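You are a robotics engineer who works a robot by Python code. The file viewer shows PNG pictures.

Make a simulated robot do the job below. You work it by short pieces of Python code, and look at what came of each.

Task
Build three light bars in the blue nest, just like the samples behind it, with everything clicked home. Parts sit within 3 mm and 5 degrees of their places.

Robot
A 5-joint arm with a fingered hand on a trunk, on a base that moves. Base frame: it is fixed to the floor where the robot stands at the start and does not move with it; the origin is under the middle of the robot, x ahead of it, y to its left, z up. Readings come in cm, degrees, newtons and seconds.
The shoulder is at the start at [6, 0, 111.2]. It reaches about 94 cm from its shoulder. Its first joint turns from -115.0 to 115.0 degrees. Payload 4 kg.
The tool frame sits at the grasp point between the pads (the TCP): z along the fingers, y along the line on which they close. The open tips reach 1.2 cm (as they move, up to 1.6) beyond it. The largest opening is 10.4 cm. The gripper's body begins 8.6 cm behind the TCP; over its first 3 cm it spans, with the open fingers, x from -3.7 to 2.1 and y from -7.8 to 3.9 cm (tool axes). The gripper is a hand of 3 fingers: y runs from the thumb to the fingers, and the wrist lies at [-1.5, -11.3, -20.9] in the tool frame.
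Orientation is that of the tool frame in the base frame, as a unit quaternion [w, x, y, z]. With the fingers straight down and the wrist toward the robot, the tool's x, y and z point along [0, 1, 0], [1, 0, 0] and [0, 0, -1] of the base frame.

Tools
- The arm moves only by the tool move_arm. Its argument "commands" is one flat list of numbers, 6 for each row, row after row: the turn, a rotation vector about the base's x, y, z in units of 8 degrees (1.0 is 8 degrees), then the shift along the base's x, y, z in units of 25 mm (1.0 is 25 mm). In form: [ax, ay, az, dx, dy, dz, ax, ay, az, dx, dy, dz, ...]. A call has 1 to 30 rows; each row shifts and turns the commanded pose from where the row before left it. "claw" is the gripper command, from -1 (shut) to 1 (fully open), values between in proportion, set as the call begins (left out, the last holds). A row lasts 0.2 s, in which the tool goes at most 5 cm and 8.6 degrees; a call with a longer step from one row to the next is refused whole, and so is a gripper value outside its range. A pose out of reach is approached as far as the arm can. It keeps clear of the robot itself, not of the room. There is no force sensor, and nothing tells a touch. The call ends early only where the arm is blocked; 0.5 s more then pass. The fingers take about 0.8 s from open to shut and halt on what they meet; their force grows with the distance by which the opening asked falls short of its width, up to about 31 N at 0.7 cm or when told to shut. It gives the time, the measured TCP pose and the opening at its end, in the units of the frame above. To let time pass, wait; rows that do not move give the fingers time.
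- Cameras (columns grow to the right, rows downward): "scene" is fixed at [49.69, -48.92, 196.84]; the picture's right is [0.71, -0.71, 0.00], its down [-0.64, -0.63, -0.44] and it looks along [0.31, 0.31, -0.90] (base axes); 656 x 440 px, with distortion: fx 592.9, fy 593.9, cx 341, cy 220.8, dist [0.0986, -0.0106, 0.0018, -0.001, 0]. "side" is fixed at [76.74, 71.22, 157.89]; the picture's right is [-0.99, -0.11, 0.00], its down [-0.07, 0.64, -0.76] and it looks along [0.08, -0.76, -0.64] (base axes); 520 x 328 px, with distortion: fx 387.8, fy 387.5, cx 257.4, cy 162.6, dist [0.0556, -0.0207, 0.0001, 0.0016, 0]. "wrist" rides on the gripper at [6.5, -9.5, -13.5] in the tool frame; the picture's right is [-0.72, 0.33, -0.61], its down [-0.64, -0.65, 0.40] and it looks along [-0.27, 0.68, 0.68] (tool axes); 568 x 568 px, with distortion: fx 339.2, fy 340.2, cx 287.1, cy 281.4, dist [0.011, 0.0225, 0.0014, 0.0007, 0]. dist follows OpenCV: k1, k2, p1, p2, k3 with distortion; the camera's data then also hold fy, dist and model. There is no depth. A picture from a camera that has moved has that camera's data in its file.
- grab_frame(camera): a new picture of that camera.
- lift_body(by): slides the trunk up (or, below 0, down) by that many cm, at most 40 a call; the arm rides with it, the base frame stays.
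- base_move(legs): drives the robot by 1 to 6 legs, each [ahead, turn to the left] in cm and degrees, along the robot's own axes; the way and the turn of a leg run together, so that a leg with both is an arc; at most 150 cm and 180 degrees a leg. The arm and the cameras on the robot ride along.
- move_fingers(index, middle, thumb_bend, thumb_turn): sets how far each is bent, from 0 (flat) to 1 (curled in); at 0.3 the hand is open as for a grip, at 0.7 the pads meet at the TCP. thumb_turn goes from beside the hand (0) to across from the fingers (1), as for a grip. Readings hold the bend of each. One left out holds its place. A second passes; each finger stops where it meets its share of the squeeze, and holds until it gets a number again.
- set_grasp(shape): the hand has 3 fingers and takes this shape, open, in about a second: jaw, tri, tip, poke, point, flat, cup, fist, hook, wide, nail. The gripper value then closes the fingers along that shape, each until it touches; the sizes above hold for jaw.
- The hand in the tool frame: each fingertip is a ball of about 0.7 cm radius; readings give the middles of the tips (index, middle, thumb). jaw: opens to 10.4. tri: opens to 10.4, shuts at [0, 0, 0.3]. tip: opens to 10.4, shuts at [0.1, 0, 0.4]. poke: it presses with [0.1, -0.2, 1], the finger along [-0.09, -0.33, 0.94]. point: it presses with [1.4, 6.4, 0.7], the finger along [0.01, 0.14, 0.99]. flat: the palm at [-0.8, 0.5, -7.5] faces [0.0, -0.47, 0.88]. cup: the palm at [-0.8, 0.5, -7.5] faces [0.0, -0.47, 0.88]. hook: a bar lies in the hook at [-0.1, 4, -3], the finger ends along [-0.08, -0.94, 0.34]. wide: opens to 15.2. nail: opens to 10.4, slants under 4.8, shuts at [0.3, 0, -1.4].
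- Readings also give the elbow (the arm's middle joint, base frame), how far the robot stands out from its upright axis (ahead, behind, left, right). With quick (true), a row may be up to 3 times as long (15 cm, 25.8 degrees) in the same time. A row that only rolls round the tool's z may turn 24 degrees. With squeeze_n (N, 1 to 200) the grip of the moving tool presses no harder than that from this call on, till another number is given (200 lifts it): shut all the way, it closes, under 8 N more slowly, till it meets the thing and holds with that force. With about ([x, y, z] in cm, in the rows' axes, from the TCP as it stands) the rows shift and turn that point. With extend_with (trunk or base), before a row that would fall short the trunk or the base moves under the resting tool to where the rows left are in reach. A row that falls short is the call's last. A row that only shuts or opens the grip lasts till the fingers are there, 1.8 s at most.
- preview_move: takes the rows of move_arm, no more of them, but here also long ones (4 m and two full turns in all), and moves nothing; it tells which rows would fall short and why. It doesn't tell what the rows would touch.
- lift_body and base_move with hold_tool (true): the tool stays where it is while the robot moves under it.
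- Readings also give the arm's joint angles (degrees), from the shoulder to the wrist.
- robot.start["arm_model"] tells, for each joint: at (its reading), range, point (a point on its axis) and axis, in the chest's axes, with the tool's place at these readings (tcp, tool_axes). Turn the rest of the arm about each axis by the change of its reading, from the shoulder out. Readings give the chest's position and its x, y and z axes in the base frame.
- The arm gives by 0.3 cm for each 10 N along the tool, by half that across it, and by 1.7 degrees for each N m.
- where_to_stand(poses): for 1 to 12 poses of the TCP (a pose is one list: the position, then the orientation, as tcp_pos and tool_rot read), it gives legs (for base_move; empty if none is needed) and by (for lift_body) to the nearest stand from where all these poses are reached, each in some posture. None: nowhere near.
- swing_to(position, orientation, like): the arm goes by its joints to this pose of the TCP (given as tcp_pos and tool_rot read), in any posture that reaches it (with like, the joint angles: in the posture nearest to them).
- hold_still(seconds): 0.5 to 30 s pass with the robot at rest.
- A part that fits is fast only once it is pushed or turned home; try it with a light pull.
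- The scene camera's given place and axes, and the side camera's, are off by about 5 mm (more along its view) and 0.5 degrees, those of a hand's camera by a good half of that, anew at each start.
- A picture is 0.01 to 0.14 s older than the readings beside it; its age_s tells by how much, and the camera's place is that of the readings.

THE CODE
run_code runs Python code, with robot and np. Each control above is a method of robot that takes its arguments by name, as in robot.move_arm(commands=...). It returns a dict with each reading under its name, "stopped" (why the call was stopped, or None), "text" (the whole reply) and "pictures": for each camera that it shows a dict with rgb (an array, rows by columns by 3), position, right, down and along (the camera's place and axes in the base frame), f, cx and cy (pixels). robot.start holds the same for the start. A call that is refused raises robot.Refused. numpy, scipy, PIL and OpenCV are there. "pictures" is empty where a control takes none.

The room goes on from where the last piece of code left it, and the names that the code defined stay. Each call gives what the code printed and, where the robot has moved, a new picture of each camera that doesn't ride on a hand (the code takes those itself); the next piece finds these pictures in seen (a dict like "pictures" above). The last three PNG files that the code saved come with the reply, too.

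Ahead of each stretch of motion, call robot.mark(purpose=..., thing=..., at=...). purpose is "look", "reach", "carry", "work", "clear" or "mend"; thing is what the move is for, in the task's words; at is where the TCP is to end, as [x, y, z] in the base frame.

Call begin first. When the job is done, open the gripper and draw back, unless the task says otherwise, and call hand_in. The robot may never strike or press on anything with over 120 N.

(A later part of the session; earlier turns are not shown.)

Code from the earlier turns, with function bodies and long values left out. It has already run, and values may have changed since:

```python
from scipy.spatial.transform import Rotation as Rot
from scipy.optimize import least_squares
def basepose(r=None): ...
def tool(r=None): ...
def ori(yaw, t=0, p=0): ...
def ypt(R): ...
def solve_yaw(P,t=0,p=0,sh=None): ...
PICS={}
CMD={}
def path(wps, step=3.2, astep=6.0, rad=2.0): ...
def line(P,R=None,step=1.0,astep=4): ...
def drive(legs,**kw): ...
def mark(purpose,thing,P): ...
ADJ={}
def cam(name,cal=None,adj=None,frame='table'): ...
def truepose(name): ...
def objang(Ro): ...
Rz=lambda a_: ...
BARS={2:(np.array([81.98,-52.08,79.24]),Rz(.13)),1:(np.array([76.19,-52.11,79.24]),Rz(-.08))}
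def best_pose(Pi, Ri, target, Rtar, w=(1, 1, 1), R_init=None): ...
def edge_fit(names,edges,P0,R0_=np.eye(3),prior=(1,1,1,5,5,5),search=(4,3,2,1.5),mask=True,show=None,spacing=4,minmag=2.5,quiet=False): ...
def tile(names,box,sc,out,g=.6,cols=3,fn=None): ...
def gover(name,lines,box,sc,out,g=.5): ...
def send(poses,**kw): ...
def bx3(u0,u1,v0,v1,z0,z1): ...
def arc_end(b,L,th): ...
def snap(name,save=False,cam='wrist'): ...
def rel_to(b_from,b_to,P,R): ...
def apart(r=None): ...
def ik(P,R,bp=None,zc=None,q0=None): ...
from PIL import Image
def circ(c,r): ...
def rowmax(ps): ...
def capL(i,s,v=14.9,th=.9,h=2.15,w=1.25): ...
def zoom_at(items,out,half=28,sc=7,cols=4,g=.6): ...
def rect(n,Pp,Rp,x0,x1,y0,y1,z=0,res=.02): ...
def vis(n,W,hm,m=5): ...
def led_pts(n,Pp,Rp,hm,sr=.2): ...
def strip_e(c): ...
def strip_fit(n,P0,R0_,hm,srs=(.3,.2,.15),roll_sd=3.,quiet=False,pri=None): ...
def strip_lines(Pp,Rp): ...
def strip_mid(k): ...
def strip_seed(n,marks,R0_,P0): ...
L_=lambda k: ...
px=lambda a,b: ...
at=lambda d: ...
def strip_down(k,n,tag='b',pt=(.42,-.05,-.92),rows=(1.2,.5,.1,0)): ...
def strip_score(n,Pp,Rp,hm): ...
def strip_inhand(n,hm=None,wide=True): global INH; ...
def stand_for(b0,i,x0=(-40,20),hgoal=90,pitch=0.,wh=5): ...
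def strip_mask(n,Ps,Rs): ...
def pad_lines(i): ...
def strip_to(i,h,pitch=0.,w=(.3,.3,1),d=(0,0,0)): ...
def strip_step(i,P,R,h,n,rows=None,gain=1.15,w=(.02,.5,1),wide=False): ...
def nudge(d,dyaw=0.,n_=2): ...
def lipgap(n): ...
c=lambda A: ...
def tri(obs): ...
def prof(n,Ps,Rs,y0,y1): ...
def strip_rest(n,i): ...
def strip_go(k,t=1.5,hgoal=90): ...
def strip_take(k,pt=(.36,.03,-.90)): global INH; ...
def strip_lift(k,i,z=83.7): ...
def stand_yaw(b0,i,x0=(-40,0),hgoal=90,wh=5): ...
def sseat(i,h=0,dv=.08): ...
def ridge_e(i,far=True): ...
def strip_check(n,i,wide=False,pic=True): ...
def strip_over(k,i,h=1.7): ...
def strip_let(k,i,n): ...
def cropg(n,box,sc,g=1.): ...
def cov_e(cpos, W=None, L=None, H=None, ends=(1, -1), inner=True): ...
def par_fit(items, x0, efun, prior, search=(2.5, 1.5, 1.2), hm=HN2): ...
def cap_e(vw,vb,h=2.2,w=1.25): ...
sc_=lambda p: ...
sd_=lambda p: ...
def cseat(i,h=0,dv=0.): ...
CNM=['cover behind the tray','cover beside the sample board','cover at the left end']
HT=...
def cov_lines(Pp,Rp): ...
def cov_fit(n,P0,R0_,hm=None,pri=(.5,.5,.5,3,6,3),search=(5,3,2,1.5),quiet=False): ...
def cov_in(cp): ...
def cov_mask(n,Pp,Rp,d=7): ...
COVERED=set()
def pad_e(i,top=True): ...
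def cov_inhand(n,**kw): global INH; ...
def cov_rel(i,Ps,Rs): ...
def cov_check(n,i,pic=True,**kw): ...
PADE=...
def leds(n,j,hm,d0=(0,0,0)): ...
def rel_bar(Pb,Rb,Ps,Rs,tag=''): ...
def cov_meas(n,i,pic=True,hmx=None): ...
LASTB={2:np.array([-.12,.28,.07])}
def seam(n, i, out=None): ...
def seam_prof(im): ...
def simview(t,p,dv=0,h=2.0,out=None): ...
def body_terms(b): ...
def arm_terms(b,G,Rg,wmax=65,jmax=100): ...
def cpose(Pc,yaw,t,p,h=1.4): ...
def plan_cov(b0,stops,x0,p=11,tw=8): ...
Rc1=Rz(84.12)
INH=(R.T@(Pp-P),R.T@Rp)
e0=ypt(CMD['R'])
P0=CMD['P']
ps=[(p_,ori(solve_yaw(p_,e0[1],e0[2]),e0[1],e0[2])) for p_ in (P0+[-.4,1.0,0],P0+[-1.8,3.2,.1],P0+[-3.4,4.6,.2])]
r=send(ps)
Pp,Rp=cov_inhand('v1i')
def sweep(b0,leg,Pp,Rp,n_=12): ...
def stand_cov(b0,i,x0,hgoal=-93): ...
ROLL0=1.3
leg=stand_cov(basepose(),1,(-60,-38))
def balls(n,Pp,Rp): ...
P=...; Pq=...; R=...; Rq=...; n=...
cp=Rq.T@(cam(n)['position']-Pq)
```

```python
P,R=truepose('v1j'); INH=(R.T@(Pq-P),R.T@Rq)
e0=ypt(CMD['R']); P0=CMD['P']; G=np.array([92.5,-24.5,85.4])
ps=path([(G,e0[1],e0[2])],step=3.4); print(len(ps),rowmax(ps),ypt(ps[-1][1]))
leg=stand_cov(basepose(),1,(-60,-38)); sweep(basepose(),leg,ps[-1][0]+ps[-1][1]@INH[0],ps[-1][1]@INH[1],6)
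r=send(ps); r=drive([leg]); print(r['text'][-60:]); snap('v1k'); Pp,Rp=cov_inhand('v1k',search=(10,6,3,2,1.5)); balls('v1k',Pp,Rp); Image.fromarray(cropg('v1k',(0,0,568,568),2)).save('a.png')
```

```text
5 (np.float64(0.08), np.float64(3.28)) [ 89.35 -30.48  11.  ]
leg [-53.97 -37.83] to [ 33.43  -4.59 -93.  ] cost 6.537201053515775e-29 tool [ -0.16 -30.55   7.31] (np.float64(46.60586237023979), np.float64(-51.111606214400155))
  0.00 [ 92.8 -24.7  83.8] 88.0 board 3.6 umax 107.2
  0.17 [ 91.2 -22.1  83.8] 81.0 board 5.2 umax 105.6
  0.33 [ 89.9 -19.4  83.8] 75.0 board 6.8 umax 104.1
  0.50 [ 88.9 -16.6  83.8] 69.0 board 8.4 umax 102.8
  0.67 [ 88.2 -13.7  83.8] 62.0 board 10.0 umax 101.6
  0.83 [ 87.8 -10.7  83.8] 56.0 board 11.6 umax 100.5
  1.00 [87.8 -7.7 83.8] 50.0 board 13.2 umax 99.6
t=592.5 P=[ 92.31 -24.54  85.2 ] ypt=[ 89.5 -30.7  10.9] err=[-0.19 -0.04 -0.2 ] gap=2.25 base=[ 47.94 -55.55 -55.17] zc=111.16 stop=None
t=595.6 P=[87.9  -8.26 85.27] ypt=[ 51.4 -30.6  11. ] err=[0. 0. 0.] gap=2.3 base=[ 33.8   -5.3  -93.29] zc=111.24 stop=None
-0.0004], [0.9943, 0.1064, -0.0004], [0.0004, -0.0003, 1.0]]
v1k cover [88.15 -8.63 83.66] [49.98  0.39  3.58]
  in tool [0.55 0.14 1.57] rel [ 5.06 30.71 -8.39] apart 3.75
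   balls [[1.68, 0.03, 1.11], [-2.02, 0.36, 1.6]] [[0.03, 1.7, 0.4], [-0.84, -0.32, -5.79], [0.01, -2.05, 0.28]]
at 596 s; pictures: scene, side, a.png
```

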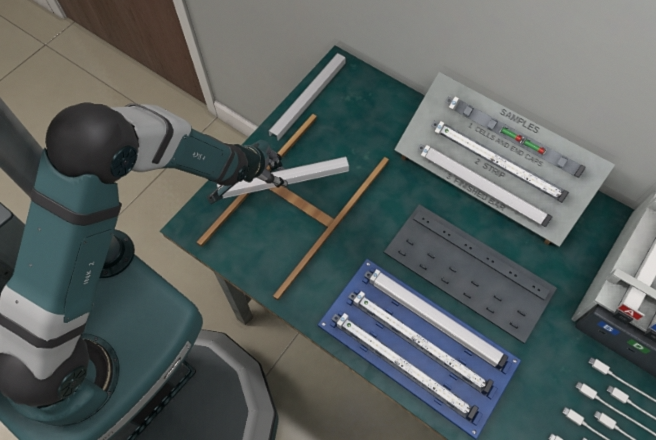

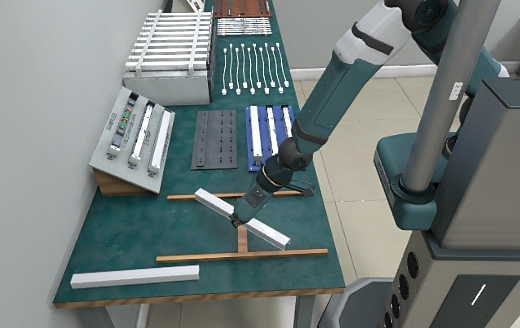

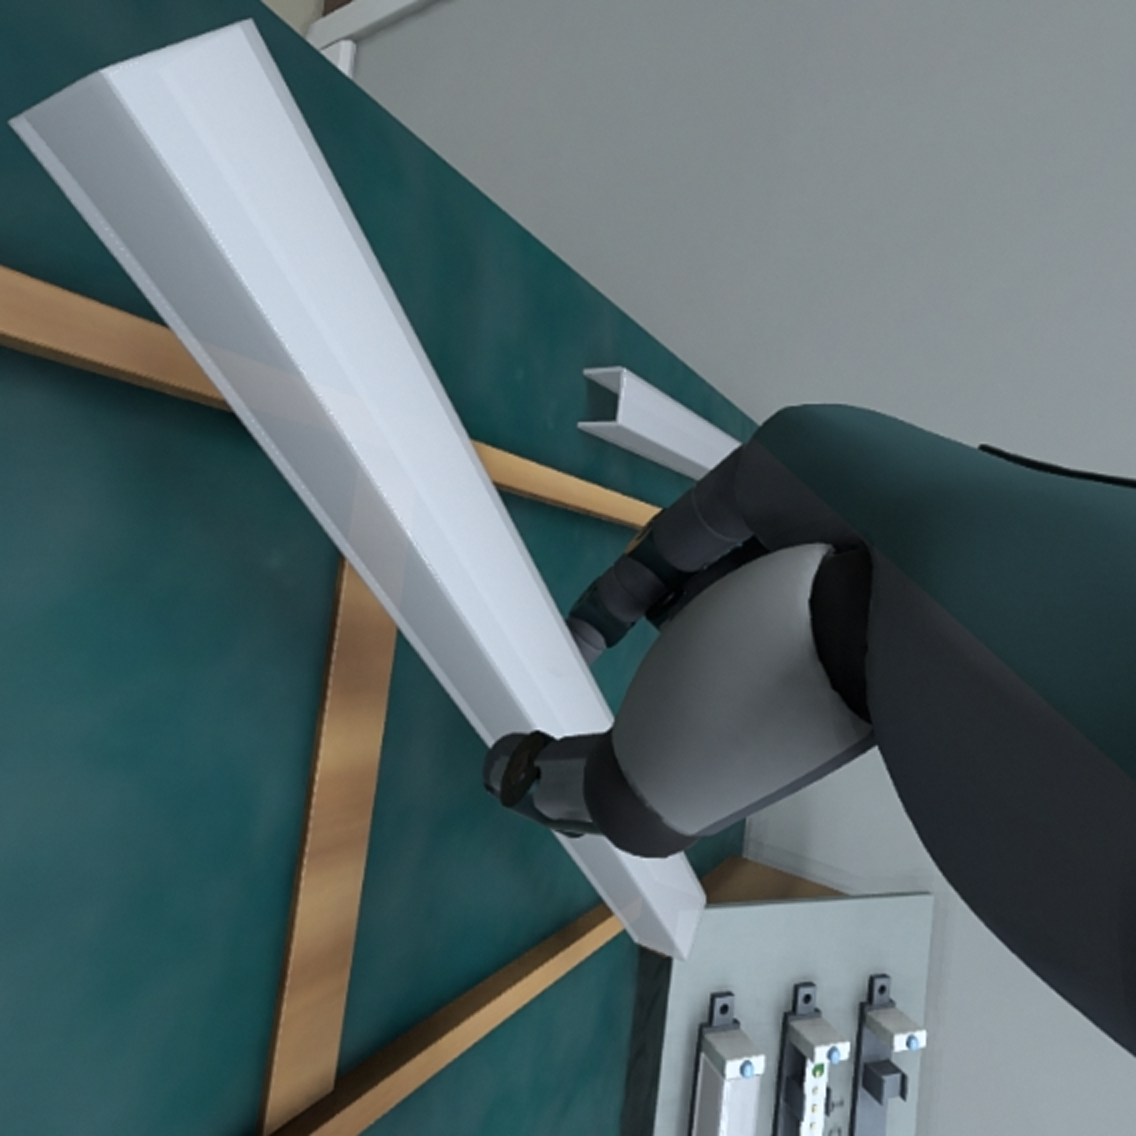

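```python
Rtar=BARS[1][1]@Rot.from_euler('y',ROLL0,degrees=True).as_matrix()
G,Rg=best_pose(INH[0],INH[1],cseat(1,3.15,-.1),Rtar,w=(2,.5,5)); e=ypt(Rg); print(G,ik(G,Rg))
P0=CMD['P']; ps=path([([84.5,-31,85.6],e[1],e[2]+2),(G+[.8,5,.7],e[1],e[2]),(G,e[1],e[2])],step=4.2,astep=6.5,rad=10); print(len(ps),rowmax(ps),ypt(ps[-1][1]))
print([round(min((p_+R_@(INH[0]+INH[1]@[0,y,0]))[2] for y in (-14.4,14.4)),1) for p_,R_ in ps])
mark('carry',CNM[1],G-[0,0,3.15]); r=send(ps); snap('v1o'); Image.fromarray(cropg('v1o',(0,0,568,568),2)).save('a.png')
```

```text
left over [ 0.14 -2.01  0.03] tool [ -1.26 -30.92   5.92]
[ 76.35 -51.79  84.2 ] (array([-51.58,  42.87, 109.63, -15.23, -49.25]), np.float64(0.0001432247018187428))
12 (np.float64(4.81), np.float64(4.12)) [ -1.26 -30.92   5.92]
[np.float64(83.6), np.float64(83.6), np.float64(83.7), np.float64(83.8), np.float64(83.8), np.float64(83.8), np.float64(83.7), np.float64(83.6), np.float64(83.4), np.float64(83.2), np.float64(82.8), np.float64(82.5)]
t=599.0 P=[ 76.29 -51.69  84.4 ] ypt=[ -1.3 -31.    6. ] err=[-0.06  0.09  0.2 ] gap=2.3 base=[ 33.78  -5.27 -93.32] zc=111.24 stop=None
at 599 s; pictures: scene, side, a.png
```

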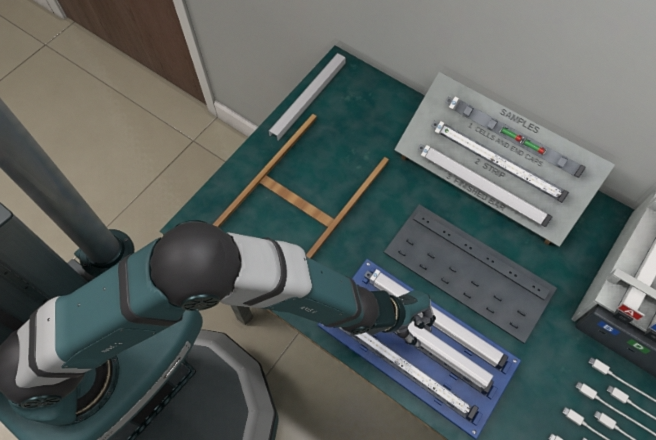

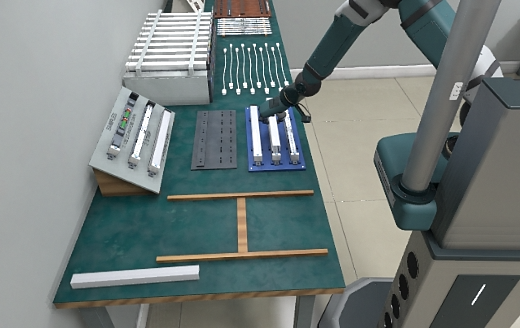

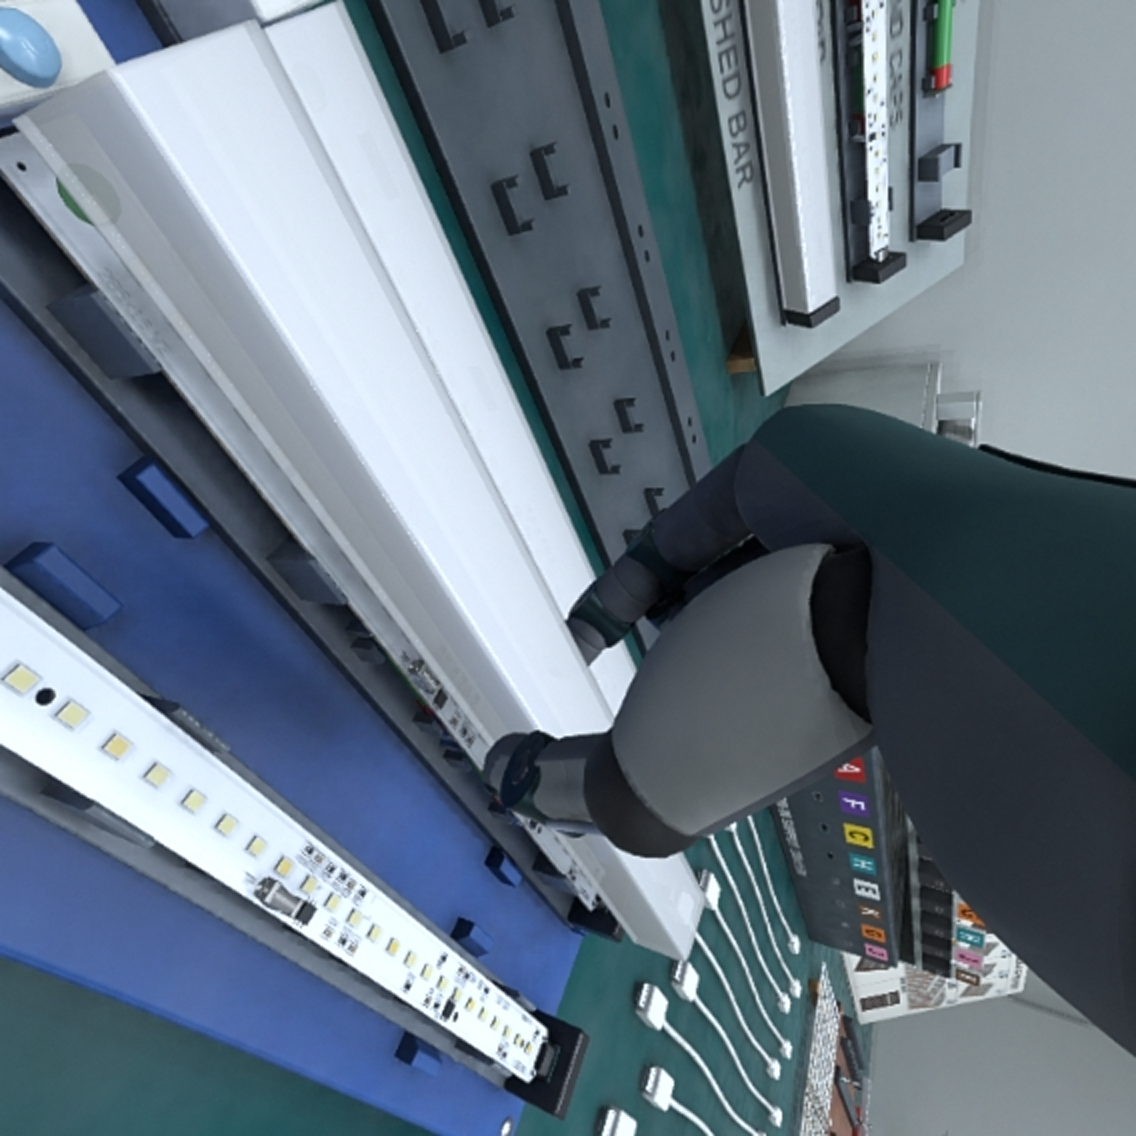

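```python
def cov_meas(n,i,pic=True,d0=None,search=(2.5,1.5),csearch=(2.5,1.5)):
    ADJ[n]=np.zeros(6); Ps,Rs=cov_inhand(n,search=csearch); hm=HT|cov_mask(n,Ps,Rs,3)
    d0=LASTB.get(i,np.zeros(3)) if d0 is None else np.array(d0); Pb,Rb=BARS[i][0]+d0,BARS[i][1]
    if i>0 and i-1 not in COVERED:
        P1,R1=leds(n,i-1,hm,d0); Pb,Rb=P1+R1@(BARS[i][0]-BARS[i-1][0]+NB[i]),R1; rel_bar(Pb,Rb,Ps,Rs,'neighbour')
    Pe,Re=edge_fit(n,PADE,Pb,Rb,prior=(.2,.3,.2,.3,.01,.3),mask=hm,spacing=1,search=search,minmag=1.5); rel_bar(Pe,Re,Ps,Rs,'pads'); LASTB[i]=Pe-BARS[i][0]
    cp=Rs.T@(cam(n)['position']-Ps)
    if pic: gover(n,[Pe+np.array(l)@Re.T for l in PADE[:9]+PADE[12:]+cap_e(14.5,-14.6)]+[Ps+np.array(l)@Rs.T for l in cov_e(cp,H=2.18,W=2.52)],(0,0,380,500),3,'a.png',g=.75)
    return Pe,Re,Ps,Rs
NB={2:np.array([-.04,.04,0]),1:np.array([.04,.04,0])}
n='v1o'; ADJ[n]=np.zeros(6)
for d0 in ((0,0,0),(0,.3,0),(0,-.3,0),(.25,0,.2),(-.25,0,.2)):
    try: leds(n,0,HT,d0)
    except Exception as e: print('x')
```

```text
v1o strip [ 70.43 -51.78  80.78] [-0.2   0.1   1.05] LEDs 21 (np.int64(5), np.int64(27)) med px 0.03 sd [0.   0.01 0.01 0.05 1.04 0.01]
   bar 0 by LEDs [0.   0.12 0.05] [-0.26  0.1   0.  ]
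v1o strip [ 70.43 -51.78  80.78] [-0.2   0.1   1.05] LEDs 21 (np.int64(5), np.int64(27)) med px 0.03 sd [0.   0.01 0.01 0.05 1.04 0.01]
   bar 0 by LEDs [0.   0.12 0.05] [-0.26  0.1   0.  ]
v1o strip [ 70.43 -51.78  80.78] [-0.2   0.1   1.04] LEDs 21 (np.int64(5), np.int64(27)) med px 0.03 sd [0.   0.01 0.01 0.05 1.04 0.01]
   bar 0 by LEDs [0.   0.12 0.05] [-0.26  0.1   0.  ]
v1o strip [ 70.43 -51.78  80.78] [-0.2   0.1   1.05] LEDs 21 (np.int64(5), np.int64(27)) med px 0.03 sd [0.   0.01 0.01 0.05 1.04 0.01]
   bar 0 by LEDs [0.   0.12 0.05] [-0.26  0.1   0.  ]
v1o strip [ 70.43 -51.78  80.78] [-0.2   0.1   1.05] LEDs 21 (np.int64(5), np.int64(27)) med px 0.03 sd [0.   0.01 0.01 0.05 1.04 0.01]
   bar 0 by LEDs [0.   0.12 0.05] [-0.26  0.1  -0.  ]
at 599 s; pictures: none, as the robot has not moved
```

```python
o=cov_meas('v1o',1,d0=(0,.12,.05))
```

```text
v1o cover [ 76.3  -52.15  82.7 ] [-0.09  0.22 -1.35]
  in tool [0.51 0.13 1.52] rel [ 5.05 30.95 -8.99] apart 3.75
v1o strip [ 70.43 -51.78  80.78] [-0.2   0.1   1.05] LEDs 21 (np.int64(5), np.int64(27)) med px 0.03 sd [0.   0.01 0.01 0.05 1.04 0.01]
   bar 0 by LEDs [0.   0.12 0.05] [-0.26  0.1   0.  ]
neighbour cover in bar: +11.5 [-0.06 -0.19  3.26]  0 [-0.03 -0.19  3.24]  -11 [ 0.01 -0.19  3.21] angles [ 0.17  0.11 -1.35]
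fit [ 76.27 -51.96  79.52] angles [-0.04  0.27  0.  ] n 567 med 0.05 sd [0.01 0.01 0.02 0.08 0.01 0.04]
pads cover in bar: +11.5 [ 0.03 -0.17  3.17]  0 [ 0.02 -0.17  3.19]  -11 [ 0.02 -0.17  3.2 ] angles [-0.04 -0.06 -1.35]
at 599 s; pictures: a.png
```

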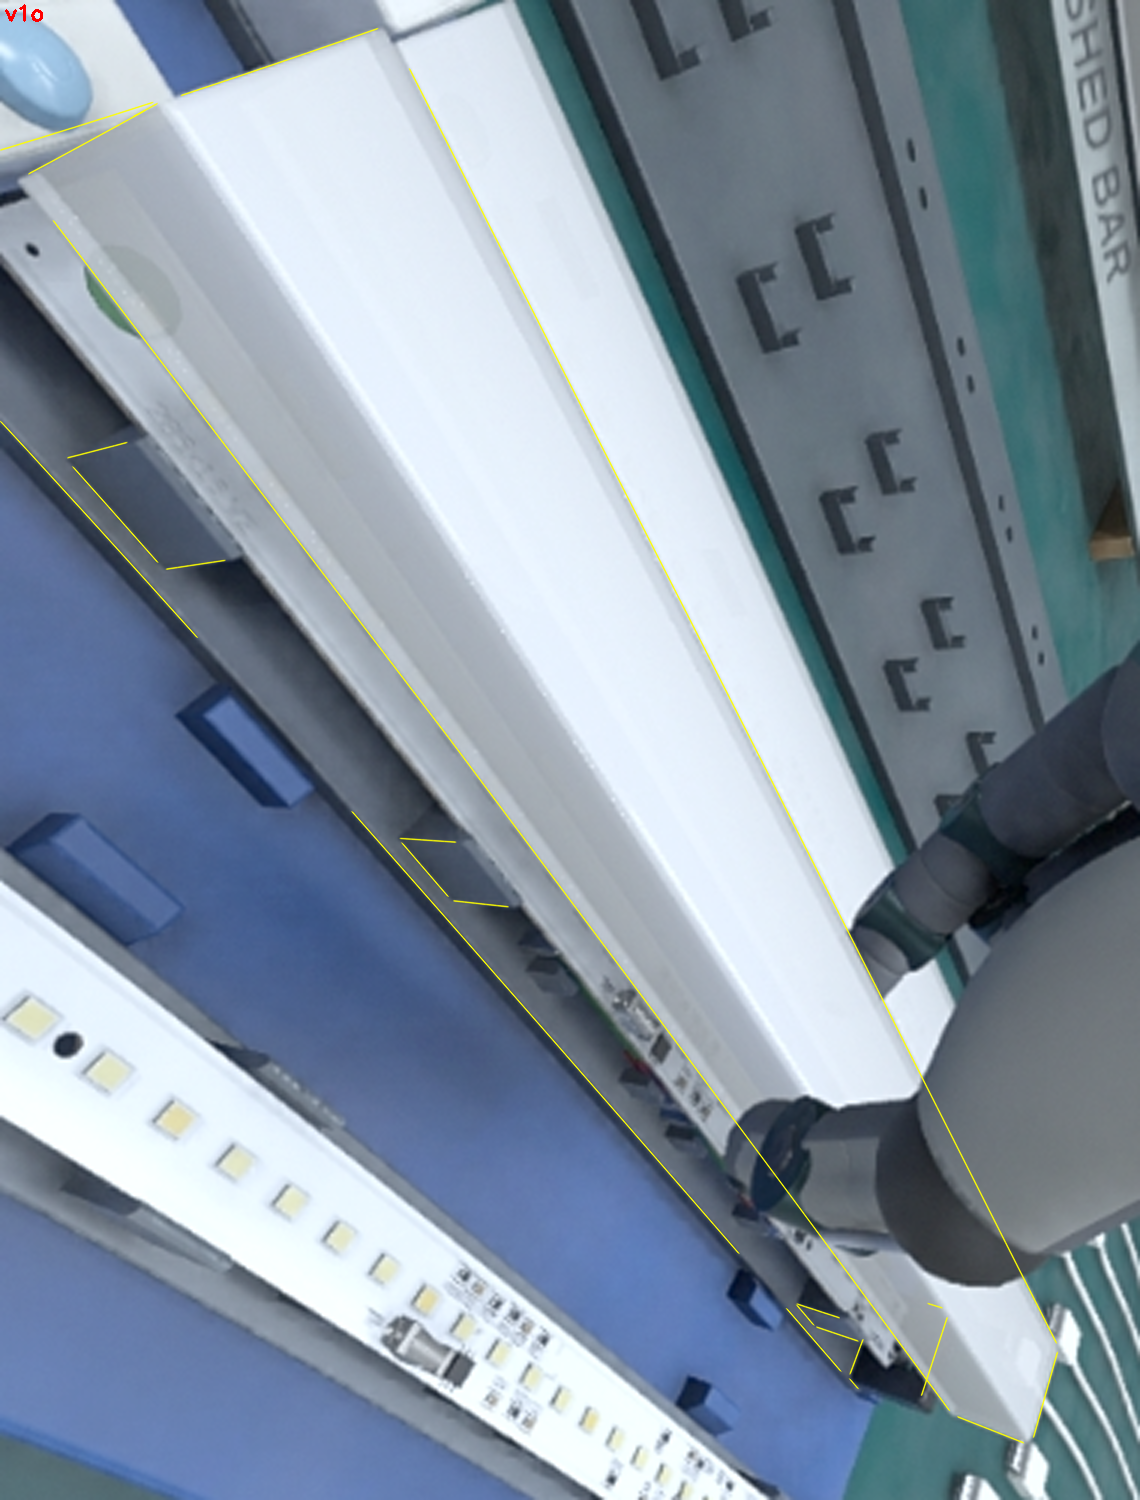

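```python
G=CMD['P']+[0,.05,-.72]; r=send(line(G,step=.38)); snap('v1p'); o=cov_meas('v1p',1)
Image.fromarray(np.concatenate([cropg('v1p',(0,0,110,110),7,1.2),cropg('v1p',(260,400,370,510),7,.6)],1)).save('b.png')
```

```text
t=599.7 P=[ 76.47 -51.72  83.44] ypt=[ -1.2 -31.    6.1] err=[ 0.12  0.01 -0.04] gap=2.3 base=[ 33.78  -5.28 -93.32] zc=111.24 stop=None
v1p cover [ 76.43 -52.1   81.75] [-0.22 -0.12 -0.72]
  in tool [0.57 0.19 1.6 ] rel [ 4.69 30.58 -8.24] apart 3.75
v1p strip [ 70.42 -51.81  80.64] [-0.13  0.13  1.04] LEDs 21 (np.int64(5), np.int64(27)) med px 0.02 sd [0.   0.01 0.01 0.05 0.98 0.01]
   bar 0 by LEDs [-0.01  0.09 -0.09] [-0.19  0.13  0.  ]
neighbour cover in bar: +11.5 [ 0.12 -0.13  2.38]  0 [ 0.12 -0.13  2.43]  -11 [ 0.11 -0.13  2.47] angles [-0.03 -0.25 -0.72]
fit [ 76.26 -51.98  79.37] angles [0.04 0.27 0.  ] n 563 med 0.07 sd [0.01 0.01 0.01 0.08 0.01 0.04]
pads cover in bar: +11.5 [ 0.22 -0.1   2.3 ]  0 [ 0.17 -0.1   2.38]  -11 [ 0.12 -0.1   2.46] angles [-0.26 -0.39 -0.72]
at 600 s; pictures: scene, side, a.png, b.png
```

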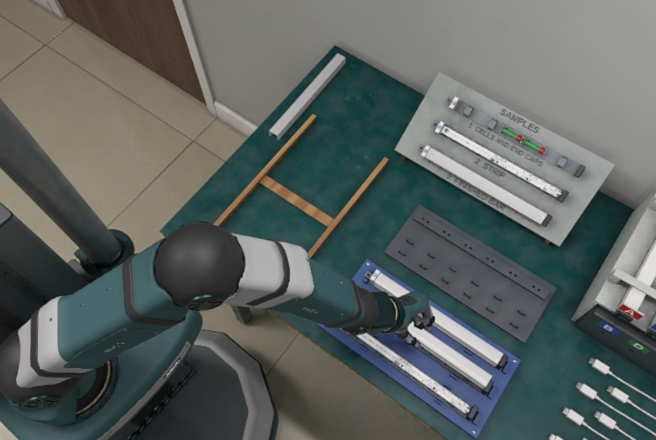

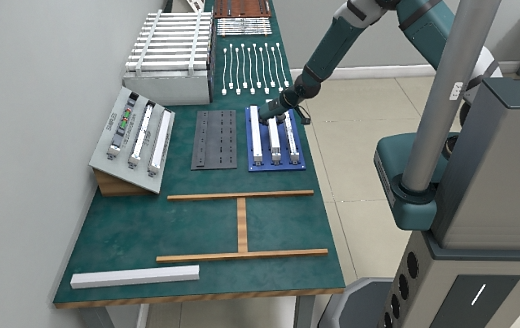

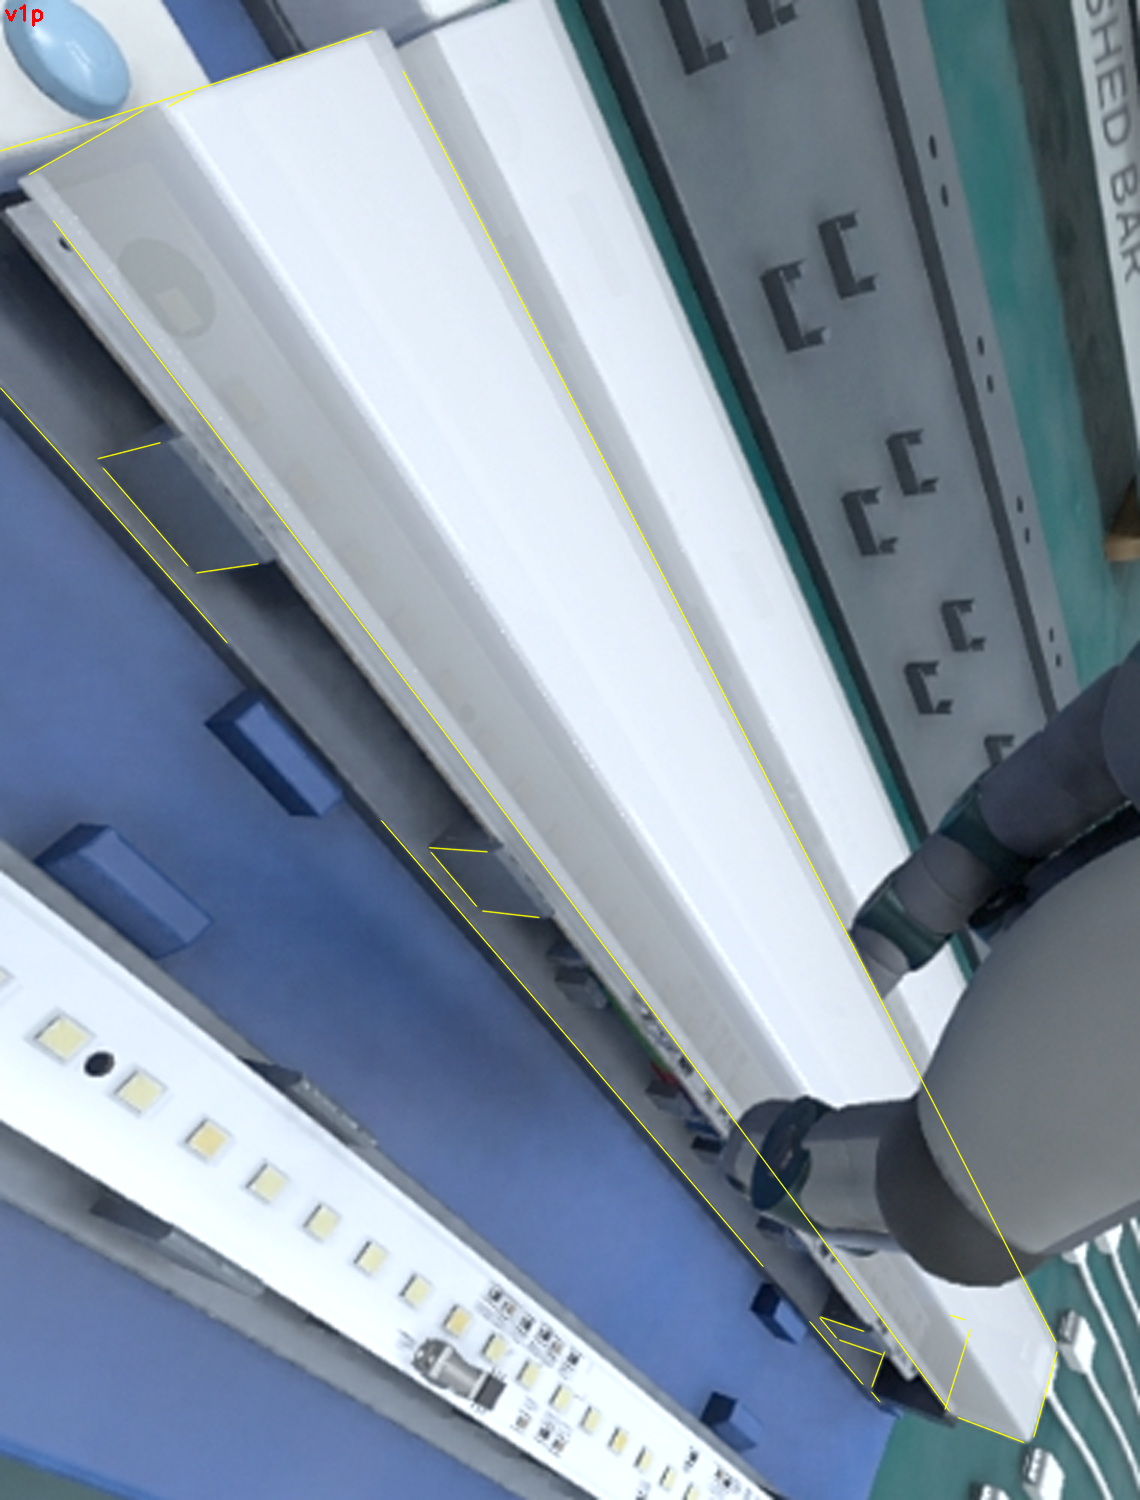

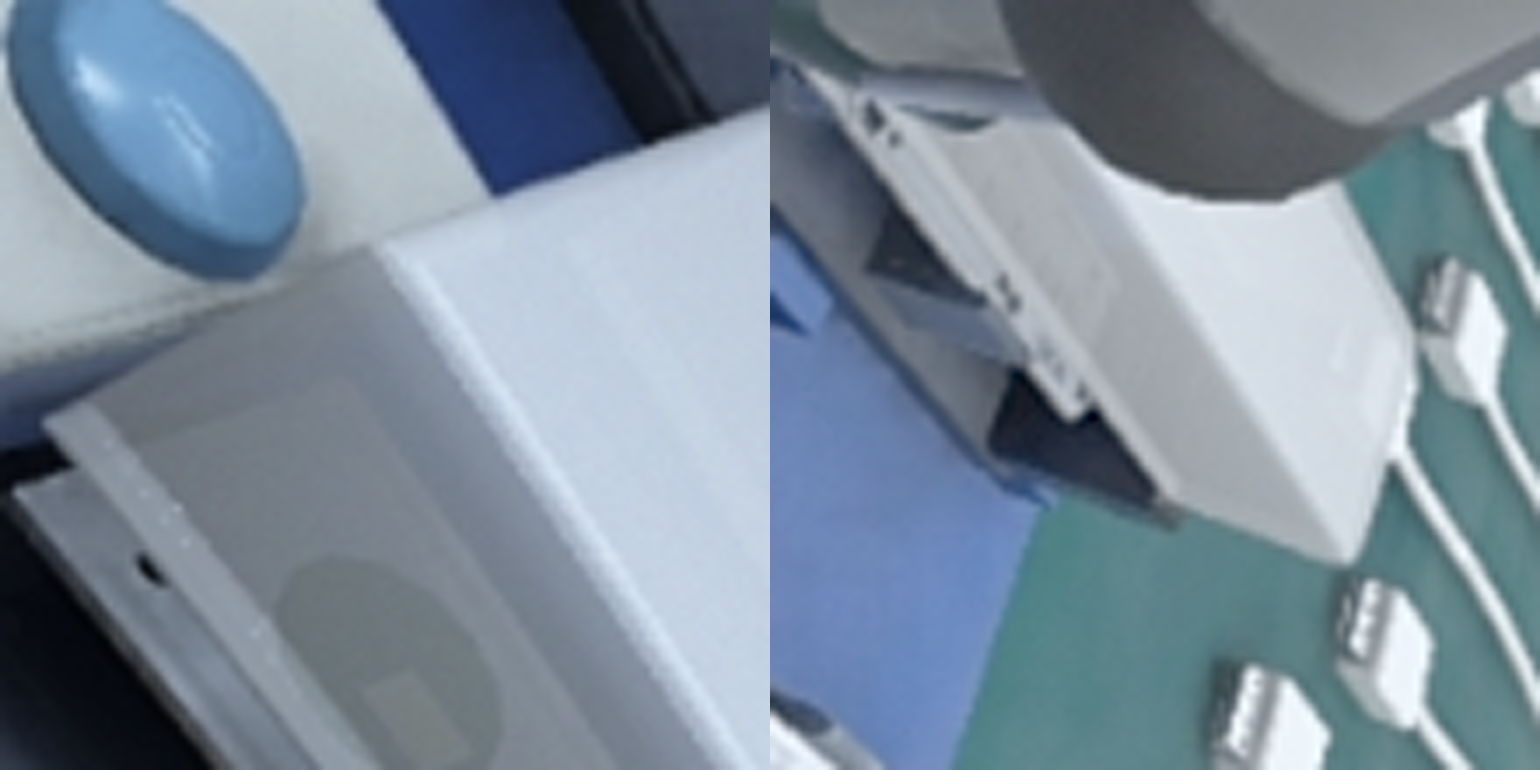

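```python
P,R=truepose('v1k'); Pq,Rq=cov_fit('v1k',P+R@INH[0],R@INH[1]); INK=(R.T@(Pq-P),R.T@Rq)
def fixed_rel(n,o): P,R=truepose(n); rel_bar(o[0],o[1],P+R@INK[0],R@INK[1],'as held before:')
fixed_rel('v1p',o)
G=CMD['P']+[-.12,0,-.55]; r=send([(CMD['P']+[-.1,0,-.15],CMD['R']),(G,CMD['R'])]); snap('v1q'); INH=INK; o=cov_meas('v1q',1); fixed_rel('v1q',o)
```

```text
v1k cover [88.15 -8.63 83.66] [49.98  0.39  3.58]
as held before: cover in bar: +11.5 [ 0.12 -0.09  2.38]  0 [ 0.12 -0.09  2.42]  -11 [ 0.13 -0.09  2.46] angles [ 0.04 -0.22 -0.67]
t=600.5 P=[ 76.17 -51.68  82.9 ] ypt=[ -1.3 -31.    6. ] err=[-0.06  0.05 -0.03] gap=2.3 base=[ 33.79  -5.28 -93.31] zc=111.24 stop=None
v1q cover [ 76.16 -52.09  81.31] [-0.06  0.   -0.27]
  in tool [0.54 0.13 1.57] rel [ 5.04 30.74 -7.96] apart 3.75
v1q strip [ 70.37 -51.76  80.69] [-0.19  0.08  1.01] LEDs 22 (np.int64(4), np.int64(27)) med px 0.04 sd [0.   0.01 0.01 0.04 0.91 0.01]
   bar 0 by LEDs [-0.06  0.14 -0.03] [-0.25  0.08  0.  ]
neighbour cover in bar: +11.5 [-0.14 -0.16  1.91]  0 [-0.1  -0.16  1.93]  -11 [-0.06 -0.16  1.94] angles [ 0.19 -0.08 -0.27]
fit [ 76.21 -51.96  79.42] angles [-0.03  0.23  0.  ] n 552 med 0.08 sd [0.01 0.01 0.01 0.07 0.01 0.04]
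pads cover in bar: +11.5 [-0.05 -0.12  1.85]  0 [-0.05 -0.12  1.9 ]  -11 [-0.06 -0.12  1.94] angles [-0.02 -0.23 -0.27]
as held before: cover in bar: +11.5 [-0.04 -0.11  1.84]  0 [-0.04 -0.11  1.89]  -11 [-0.04 -0.11  1.94] angles [ 0.   -0.25 -0.68]
at 600 s; pictures: scene, side, a.png
```

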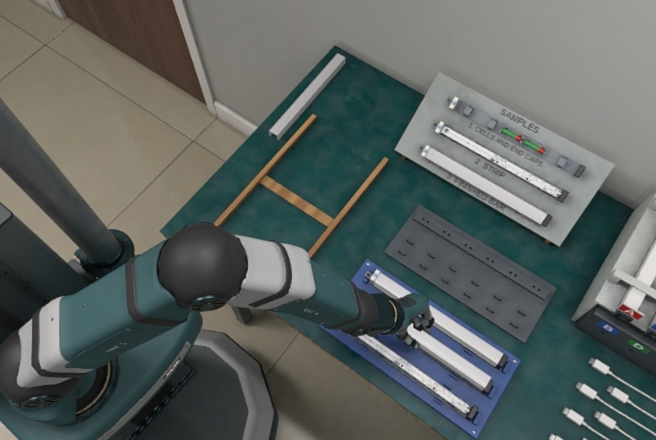

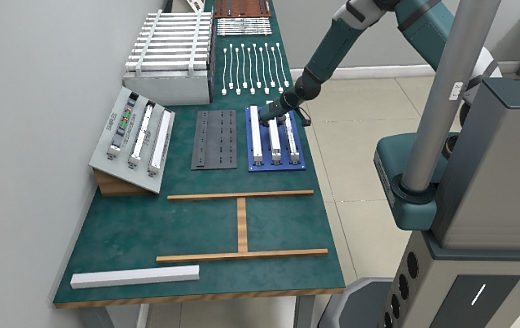

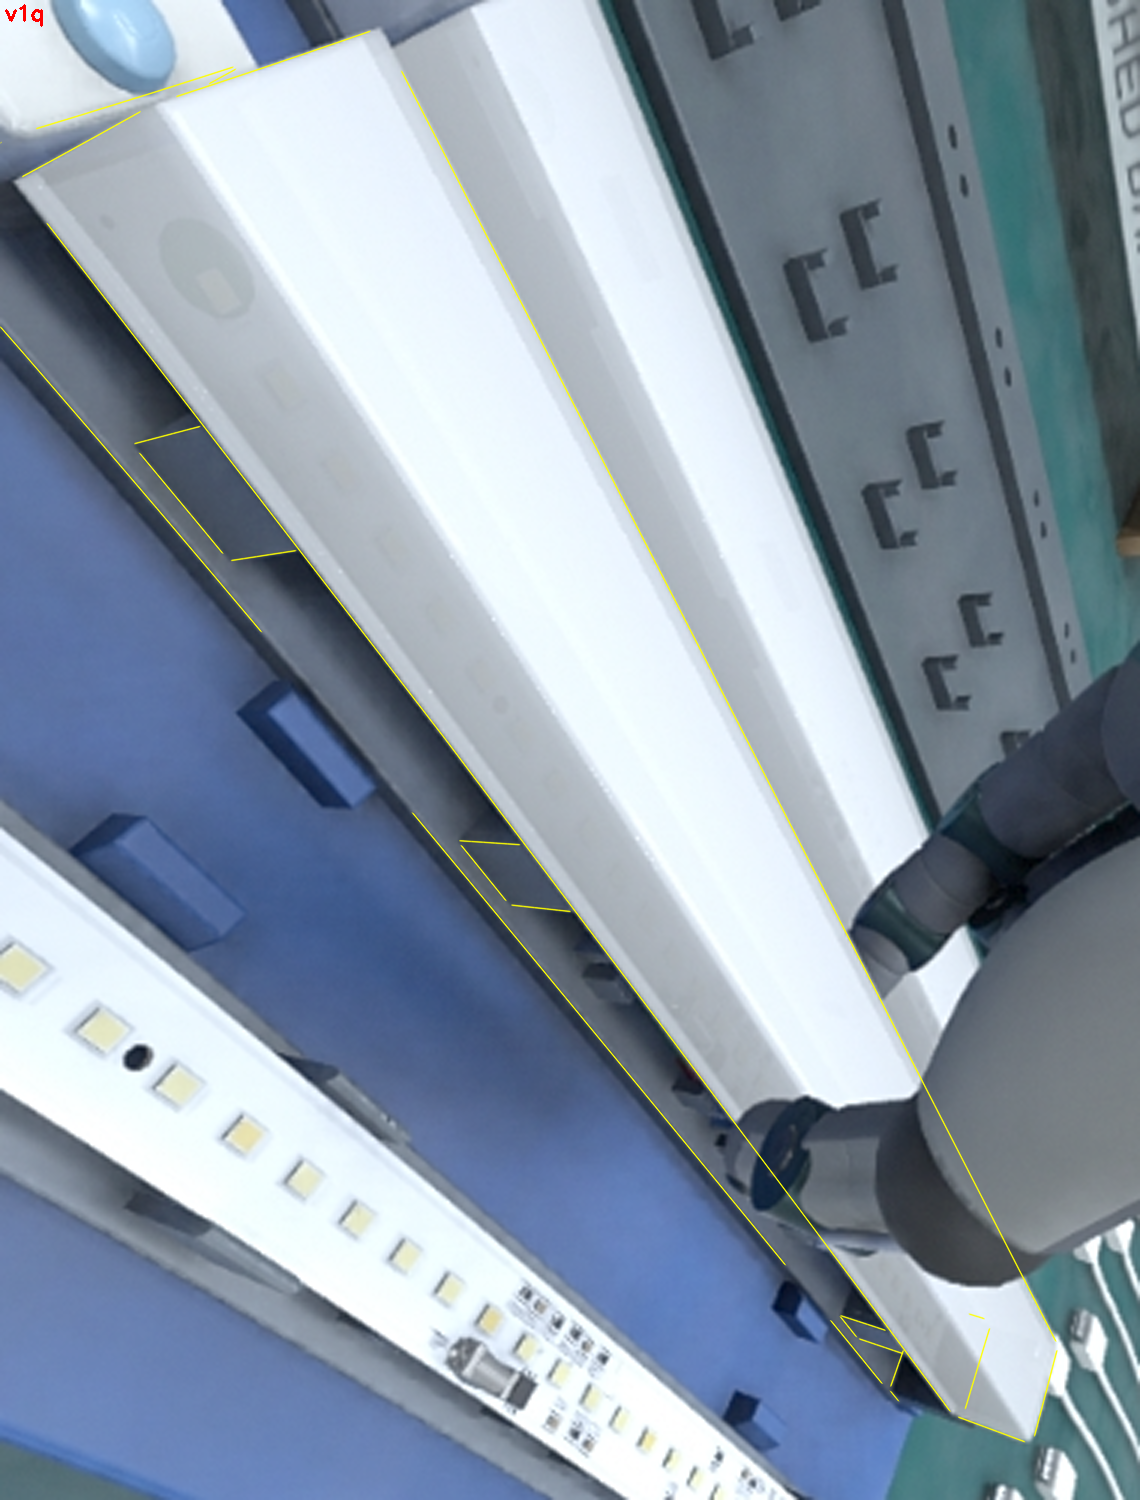

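```python
G=CMD['P']+[.03,0,-.85]; r=send(line(G,step=.3)); snap('v1s'); o=cov_meas('v1s',1)
```

```text
t=601.3 P=[ 76.21 -51.83  82.29] ypt=[ -1.3 -31.    6. ] err=[-0.05 -0.1   0.21] gap=2.36 base=[ 33.79  -5.25 -93.3 ] zc=111.25 stop=None
v1s cover [ 76.13 -52.14  80.61] [ 0.    0.29 -1.33]
  in tool [0.53 0.09 1.55] rel [ 5.17 30.97 -9.15] apart 3.58
v1s strip [ 70.31 -51.8   80.8 ] [-0.22  0.14  1.26] LEDs 22 (np.int64(4), np.int64(27)) med px 0.03 sd [0.   0.01 0.01 0.04 0.83 0.01]
   bar 0 by LEDs [-0.12  0.11  0.07] [-0.28  0.14  0.  ]
neighbour cover in bar: +11.5 [-0.13 -0.18  1.15]  0 [-0.07 -0.18  1.13]  -11 [-0.02 -0.18  1.1 ] angles [ 0.28  0.14 -1.33]
fit [ 75.45 -51.73  80.83] angles [ 0.33  1.08 -0.  ] n 481 med 0.13 sd [0.02 0.01 0.04 0.21 0.01 0.11]
pads cover in bar: +11.5 [ 0.74 -0.42 -0.37]  0 [ 0.68 -0.41 -0.21]  -11 [ 0.62 -0.41 -0.06] angles [-0.32 -0.8  -1.33]
at 601 s; pictures: scene, side, a.png
```

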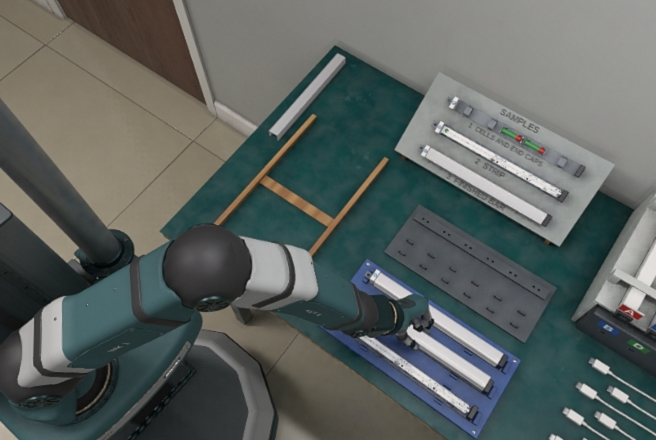

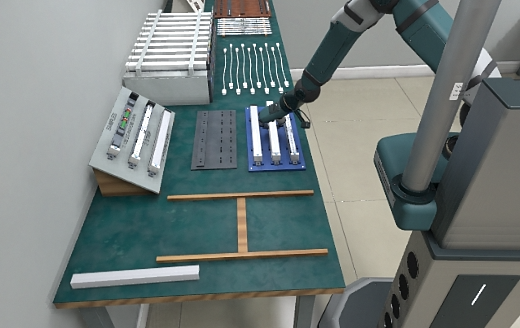

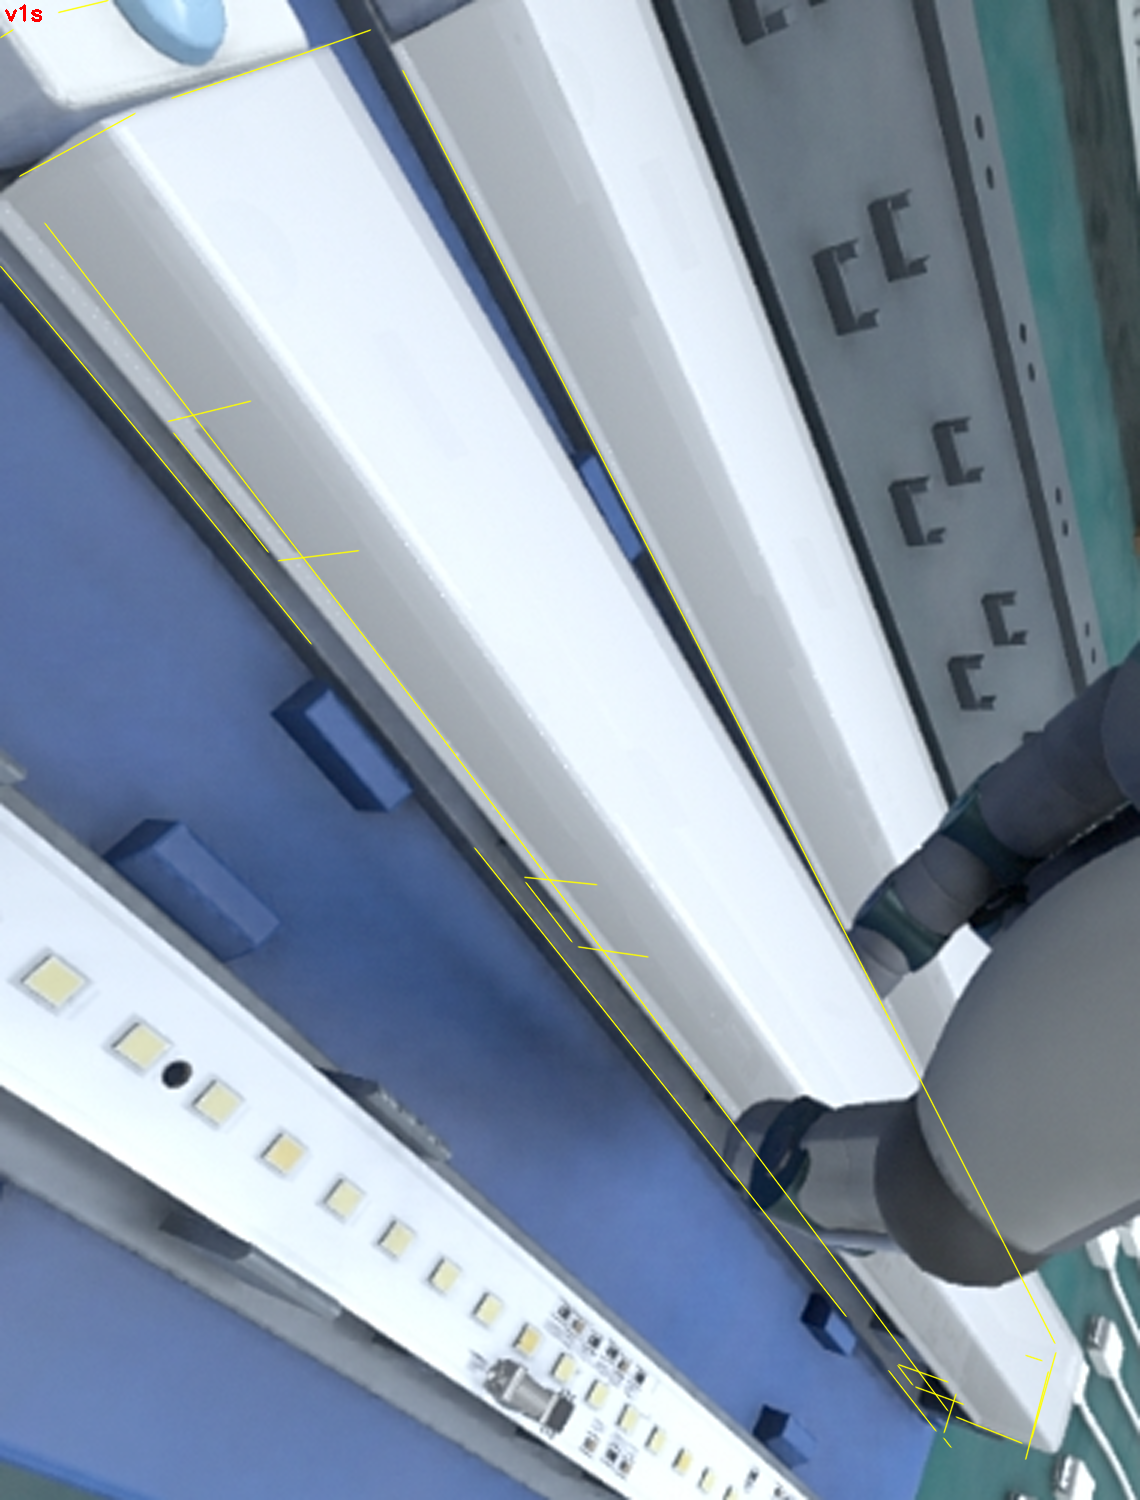

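```python
n='v1s'; ADJ[n]=np.zeros(6); P,R=truepose(n); P1,R1=leds(n,0,HT,(-.12,.11,.07)); Rb=Rz(.22)@R1@Rot.from_euler('x',.14,degrees=True).as_matrix(); Pb=P1+R1@(BARS[1][0]-BARS[0][0])+[0,0,.04]
for a in (-2,-3,-4):
    R0_=R@INK[1]@Rot.from_euler('x',a,degrees=True).as_matrix(); Ps,Rs=cov_fit(n,P+R@INK[0],R0_,search=(5,3,2,1.5)); rel_bar(Pb,Rb,Ps,Rs); balls(n,Ps,Rs)
cp=Rs.T@(cam(n)['position']-Ps)
L=[Pb+np.array(l)@Rb.T for l in PADE[:9]+PADE[12:]+bx3(-1.25,1.25,-15.55,-14.6,0,2.2)]+[Ps+np.array(l)@Rs.T for l in cov_e(cp,H=2.18,W=2.52)]
gover(n,L,(0,0,380,500),3,'a.png',g=.75)
Image.fromarray(np.concatenate([cropg('v1q',(270,410,370,500),8,.55),cropg('v1s',(270,410,370,500),8,.55)],1)).save('b.png')
```

```text
v1s strip [ 70.31 -51.8   80.8 ] [-0.22  0.14  1.26] LEDs 22 (np.int64(4), np.int64(27)) med px 0.03 sd [0.   0.01 0.01 0.04 0.83 0.01]
   bar 0 by LEDs [-0.12  0.11  0.07] [-0.28  0.14  0.  ]
v1s cover [ 76.15 -52.17  80.62] [-0.21 -2.77 -0.7 ]
 cover in bar: +11.5 [ 0.02 -0.18  0.48]  0 [-0.02 -0.17  1.09]  -11 [-0.05 -0.15  1.68] angles [-0.16 -3.06 -0.7 ]
   balls [[1.56, 0.06, 1.23], [-1.99, 0.31, 1.58]] [[-0.01, 1.53, 0.26], [-0.84, -0.32, -5.79], [0.01, -2.05, 0.28]]
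v1s cover [ 76.15 -52.17  80.62] [-0.21 -2.77 -0.7 ]
 cover in bar: +11.5 [ 0.02 -0.18  0.48]  0 [-0.02 -0.17  1.09]  -11 [-0.05 -0.15  1.68] angles [-0.16 -3.06 -0.7 ]
   balls [[1.56, 0.06, 1.23], [-1.99, 0.31, 1.58]] [[-0.01, 1.53, 0.26], [-0.84, -0.32, -5.79], [0.01, -2.05, 0.28]]
v1s cover [ 76.15 -52.17  80.62] [-0.21 -2.77 -0.7 ]
 cover in bar: +11.5 [ 0.02 -0.18  0.48]  0 [-0.02 -0.17  1.09]  -11 [-0.05 -0.15  1.68] angles [-0.16 -3.06 -0.7 ]
   balls [[1.56, 0.06, 1.23], [-1.99, 0.31, 1.58]] [[-0.01, 1.53, 0.26], [-0.84, -0.32, -5.79], [0.01, -2.05, 0.28]]
at 601 s; pictures: a.png, b.png
```

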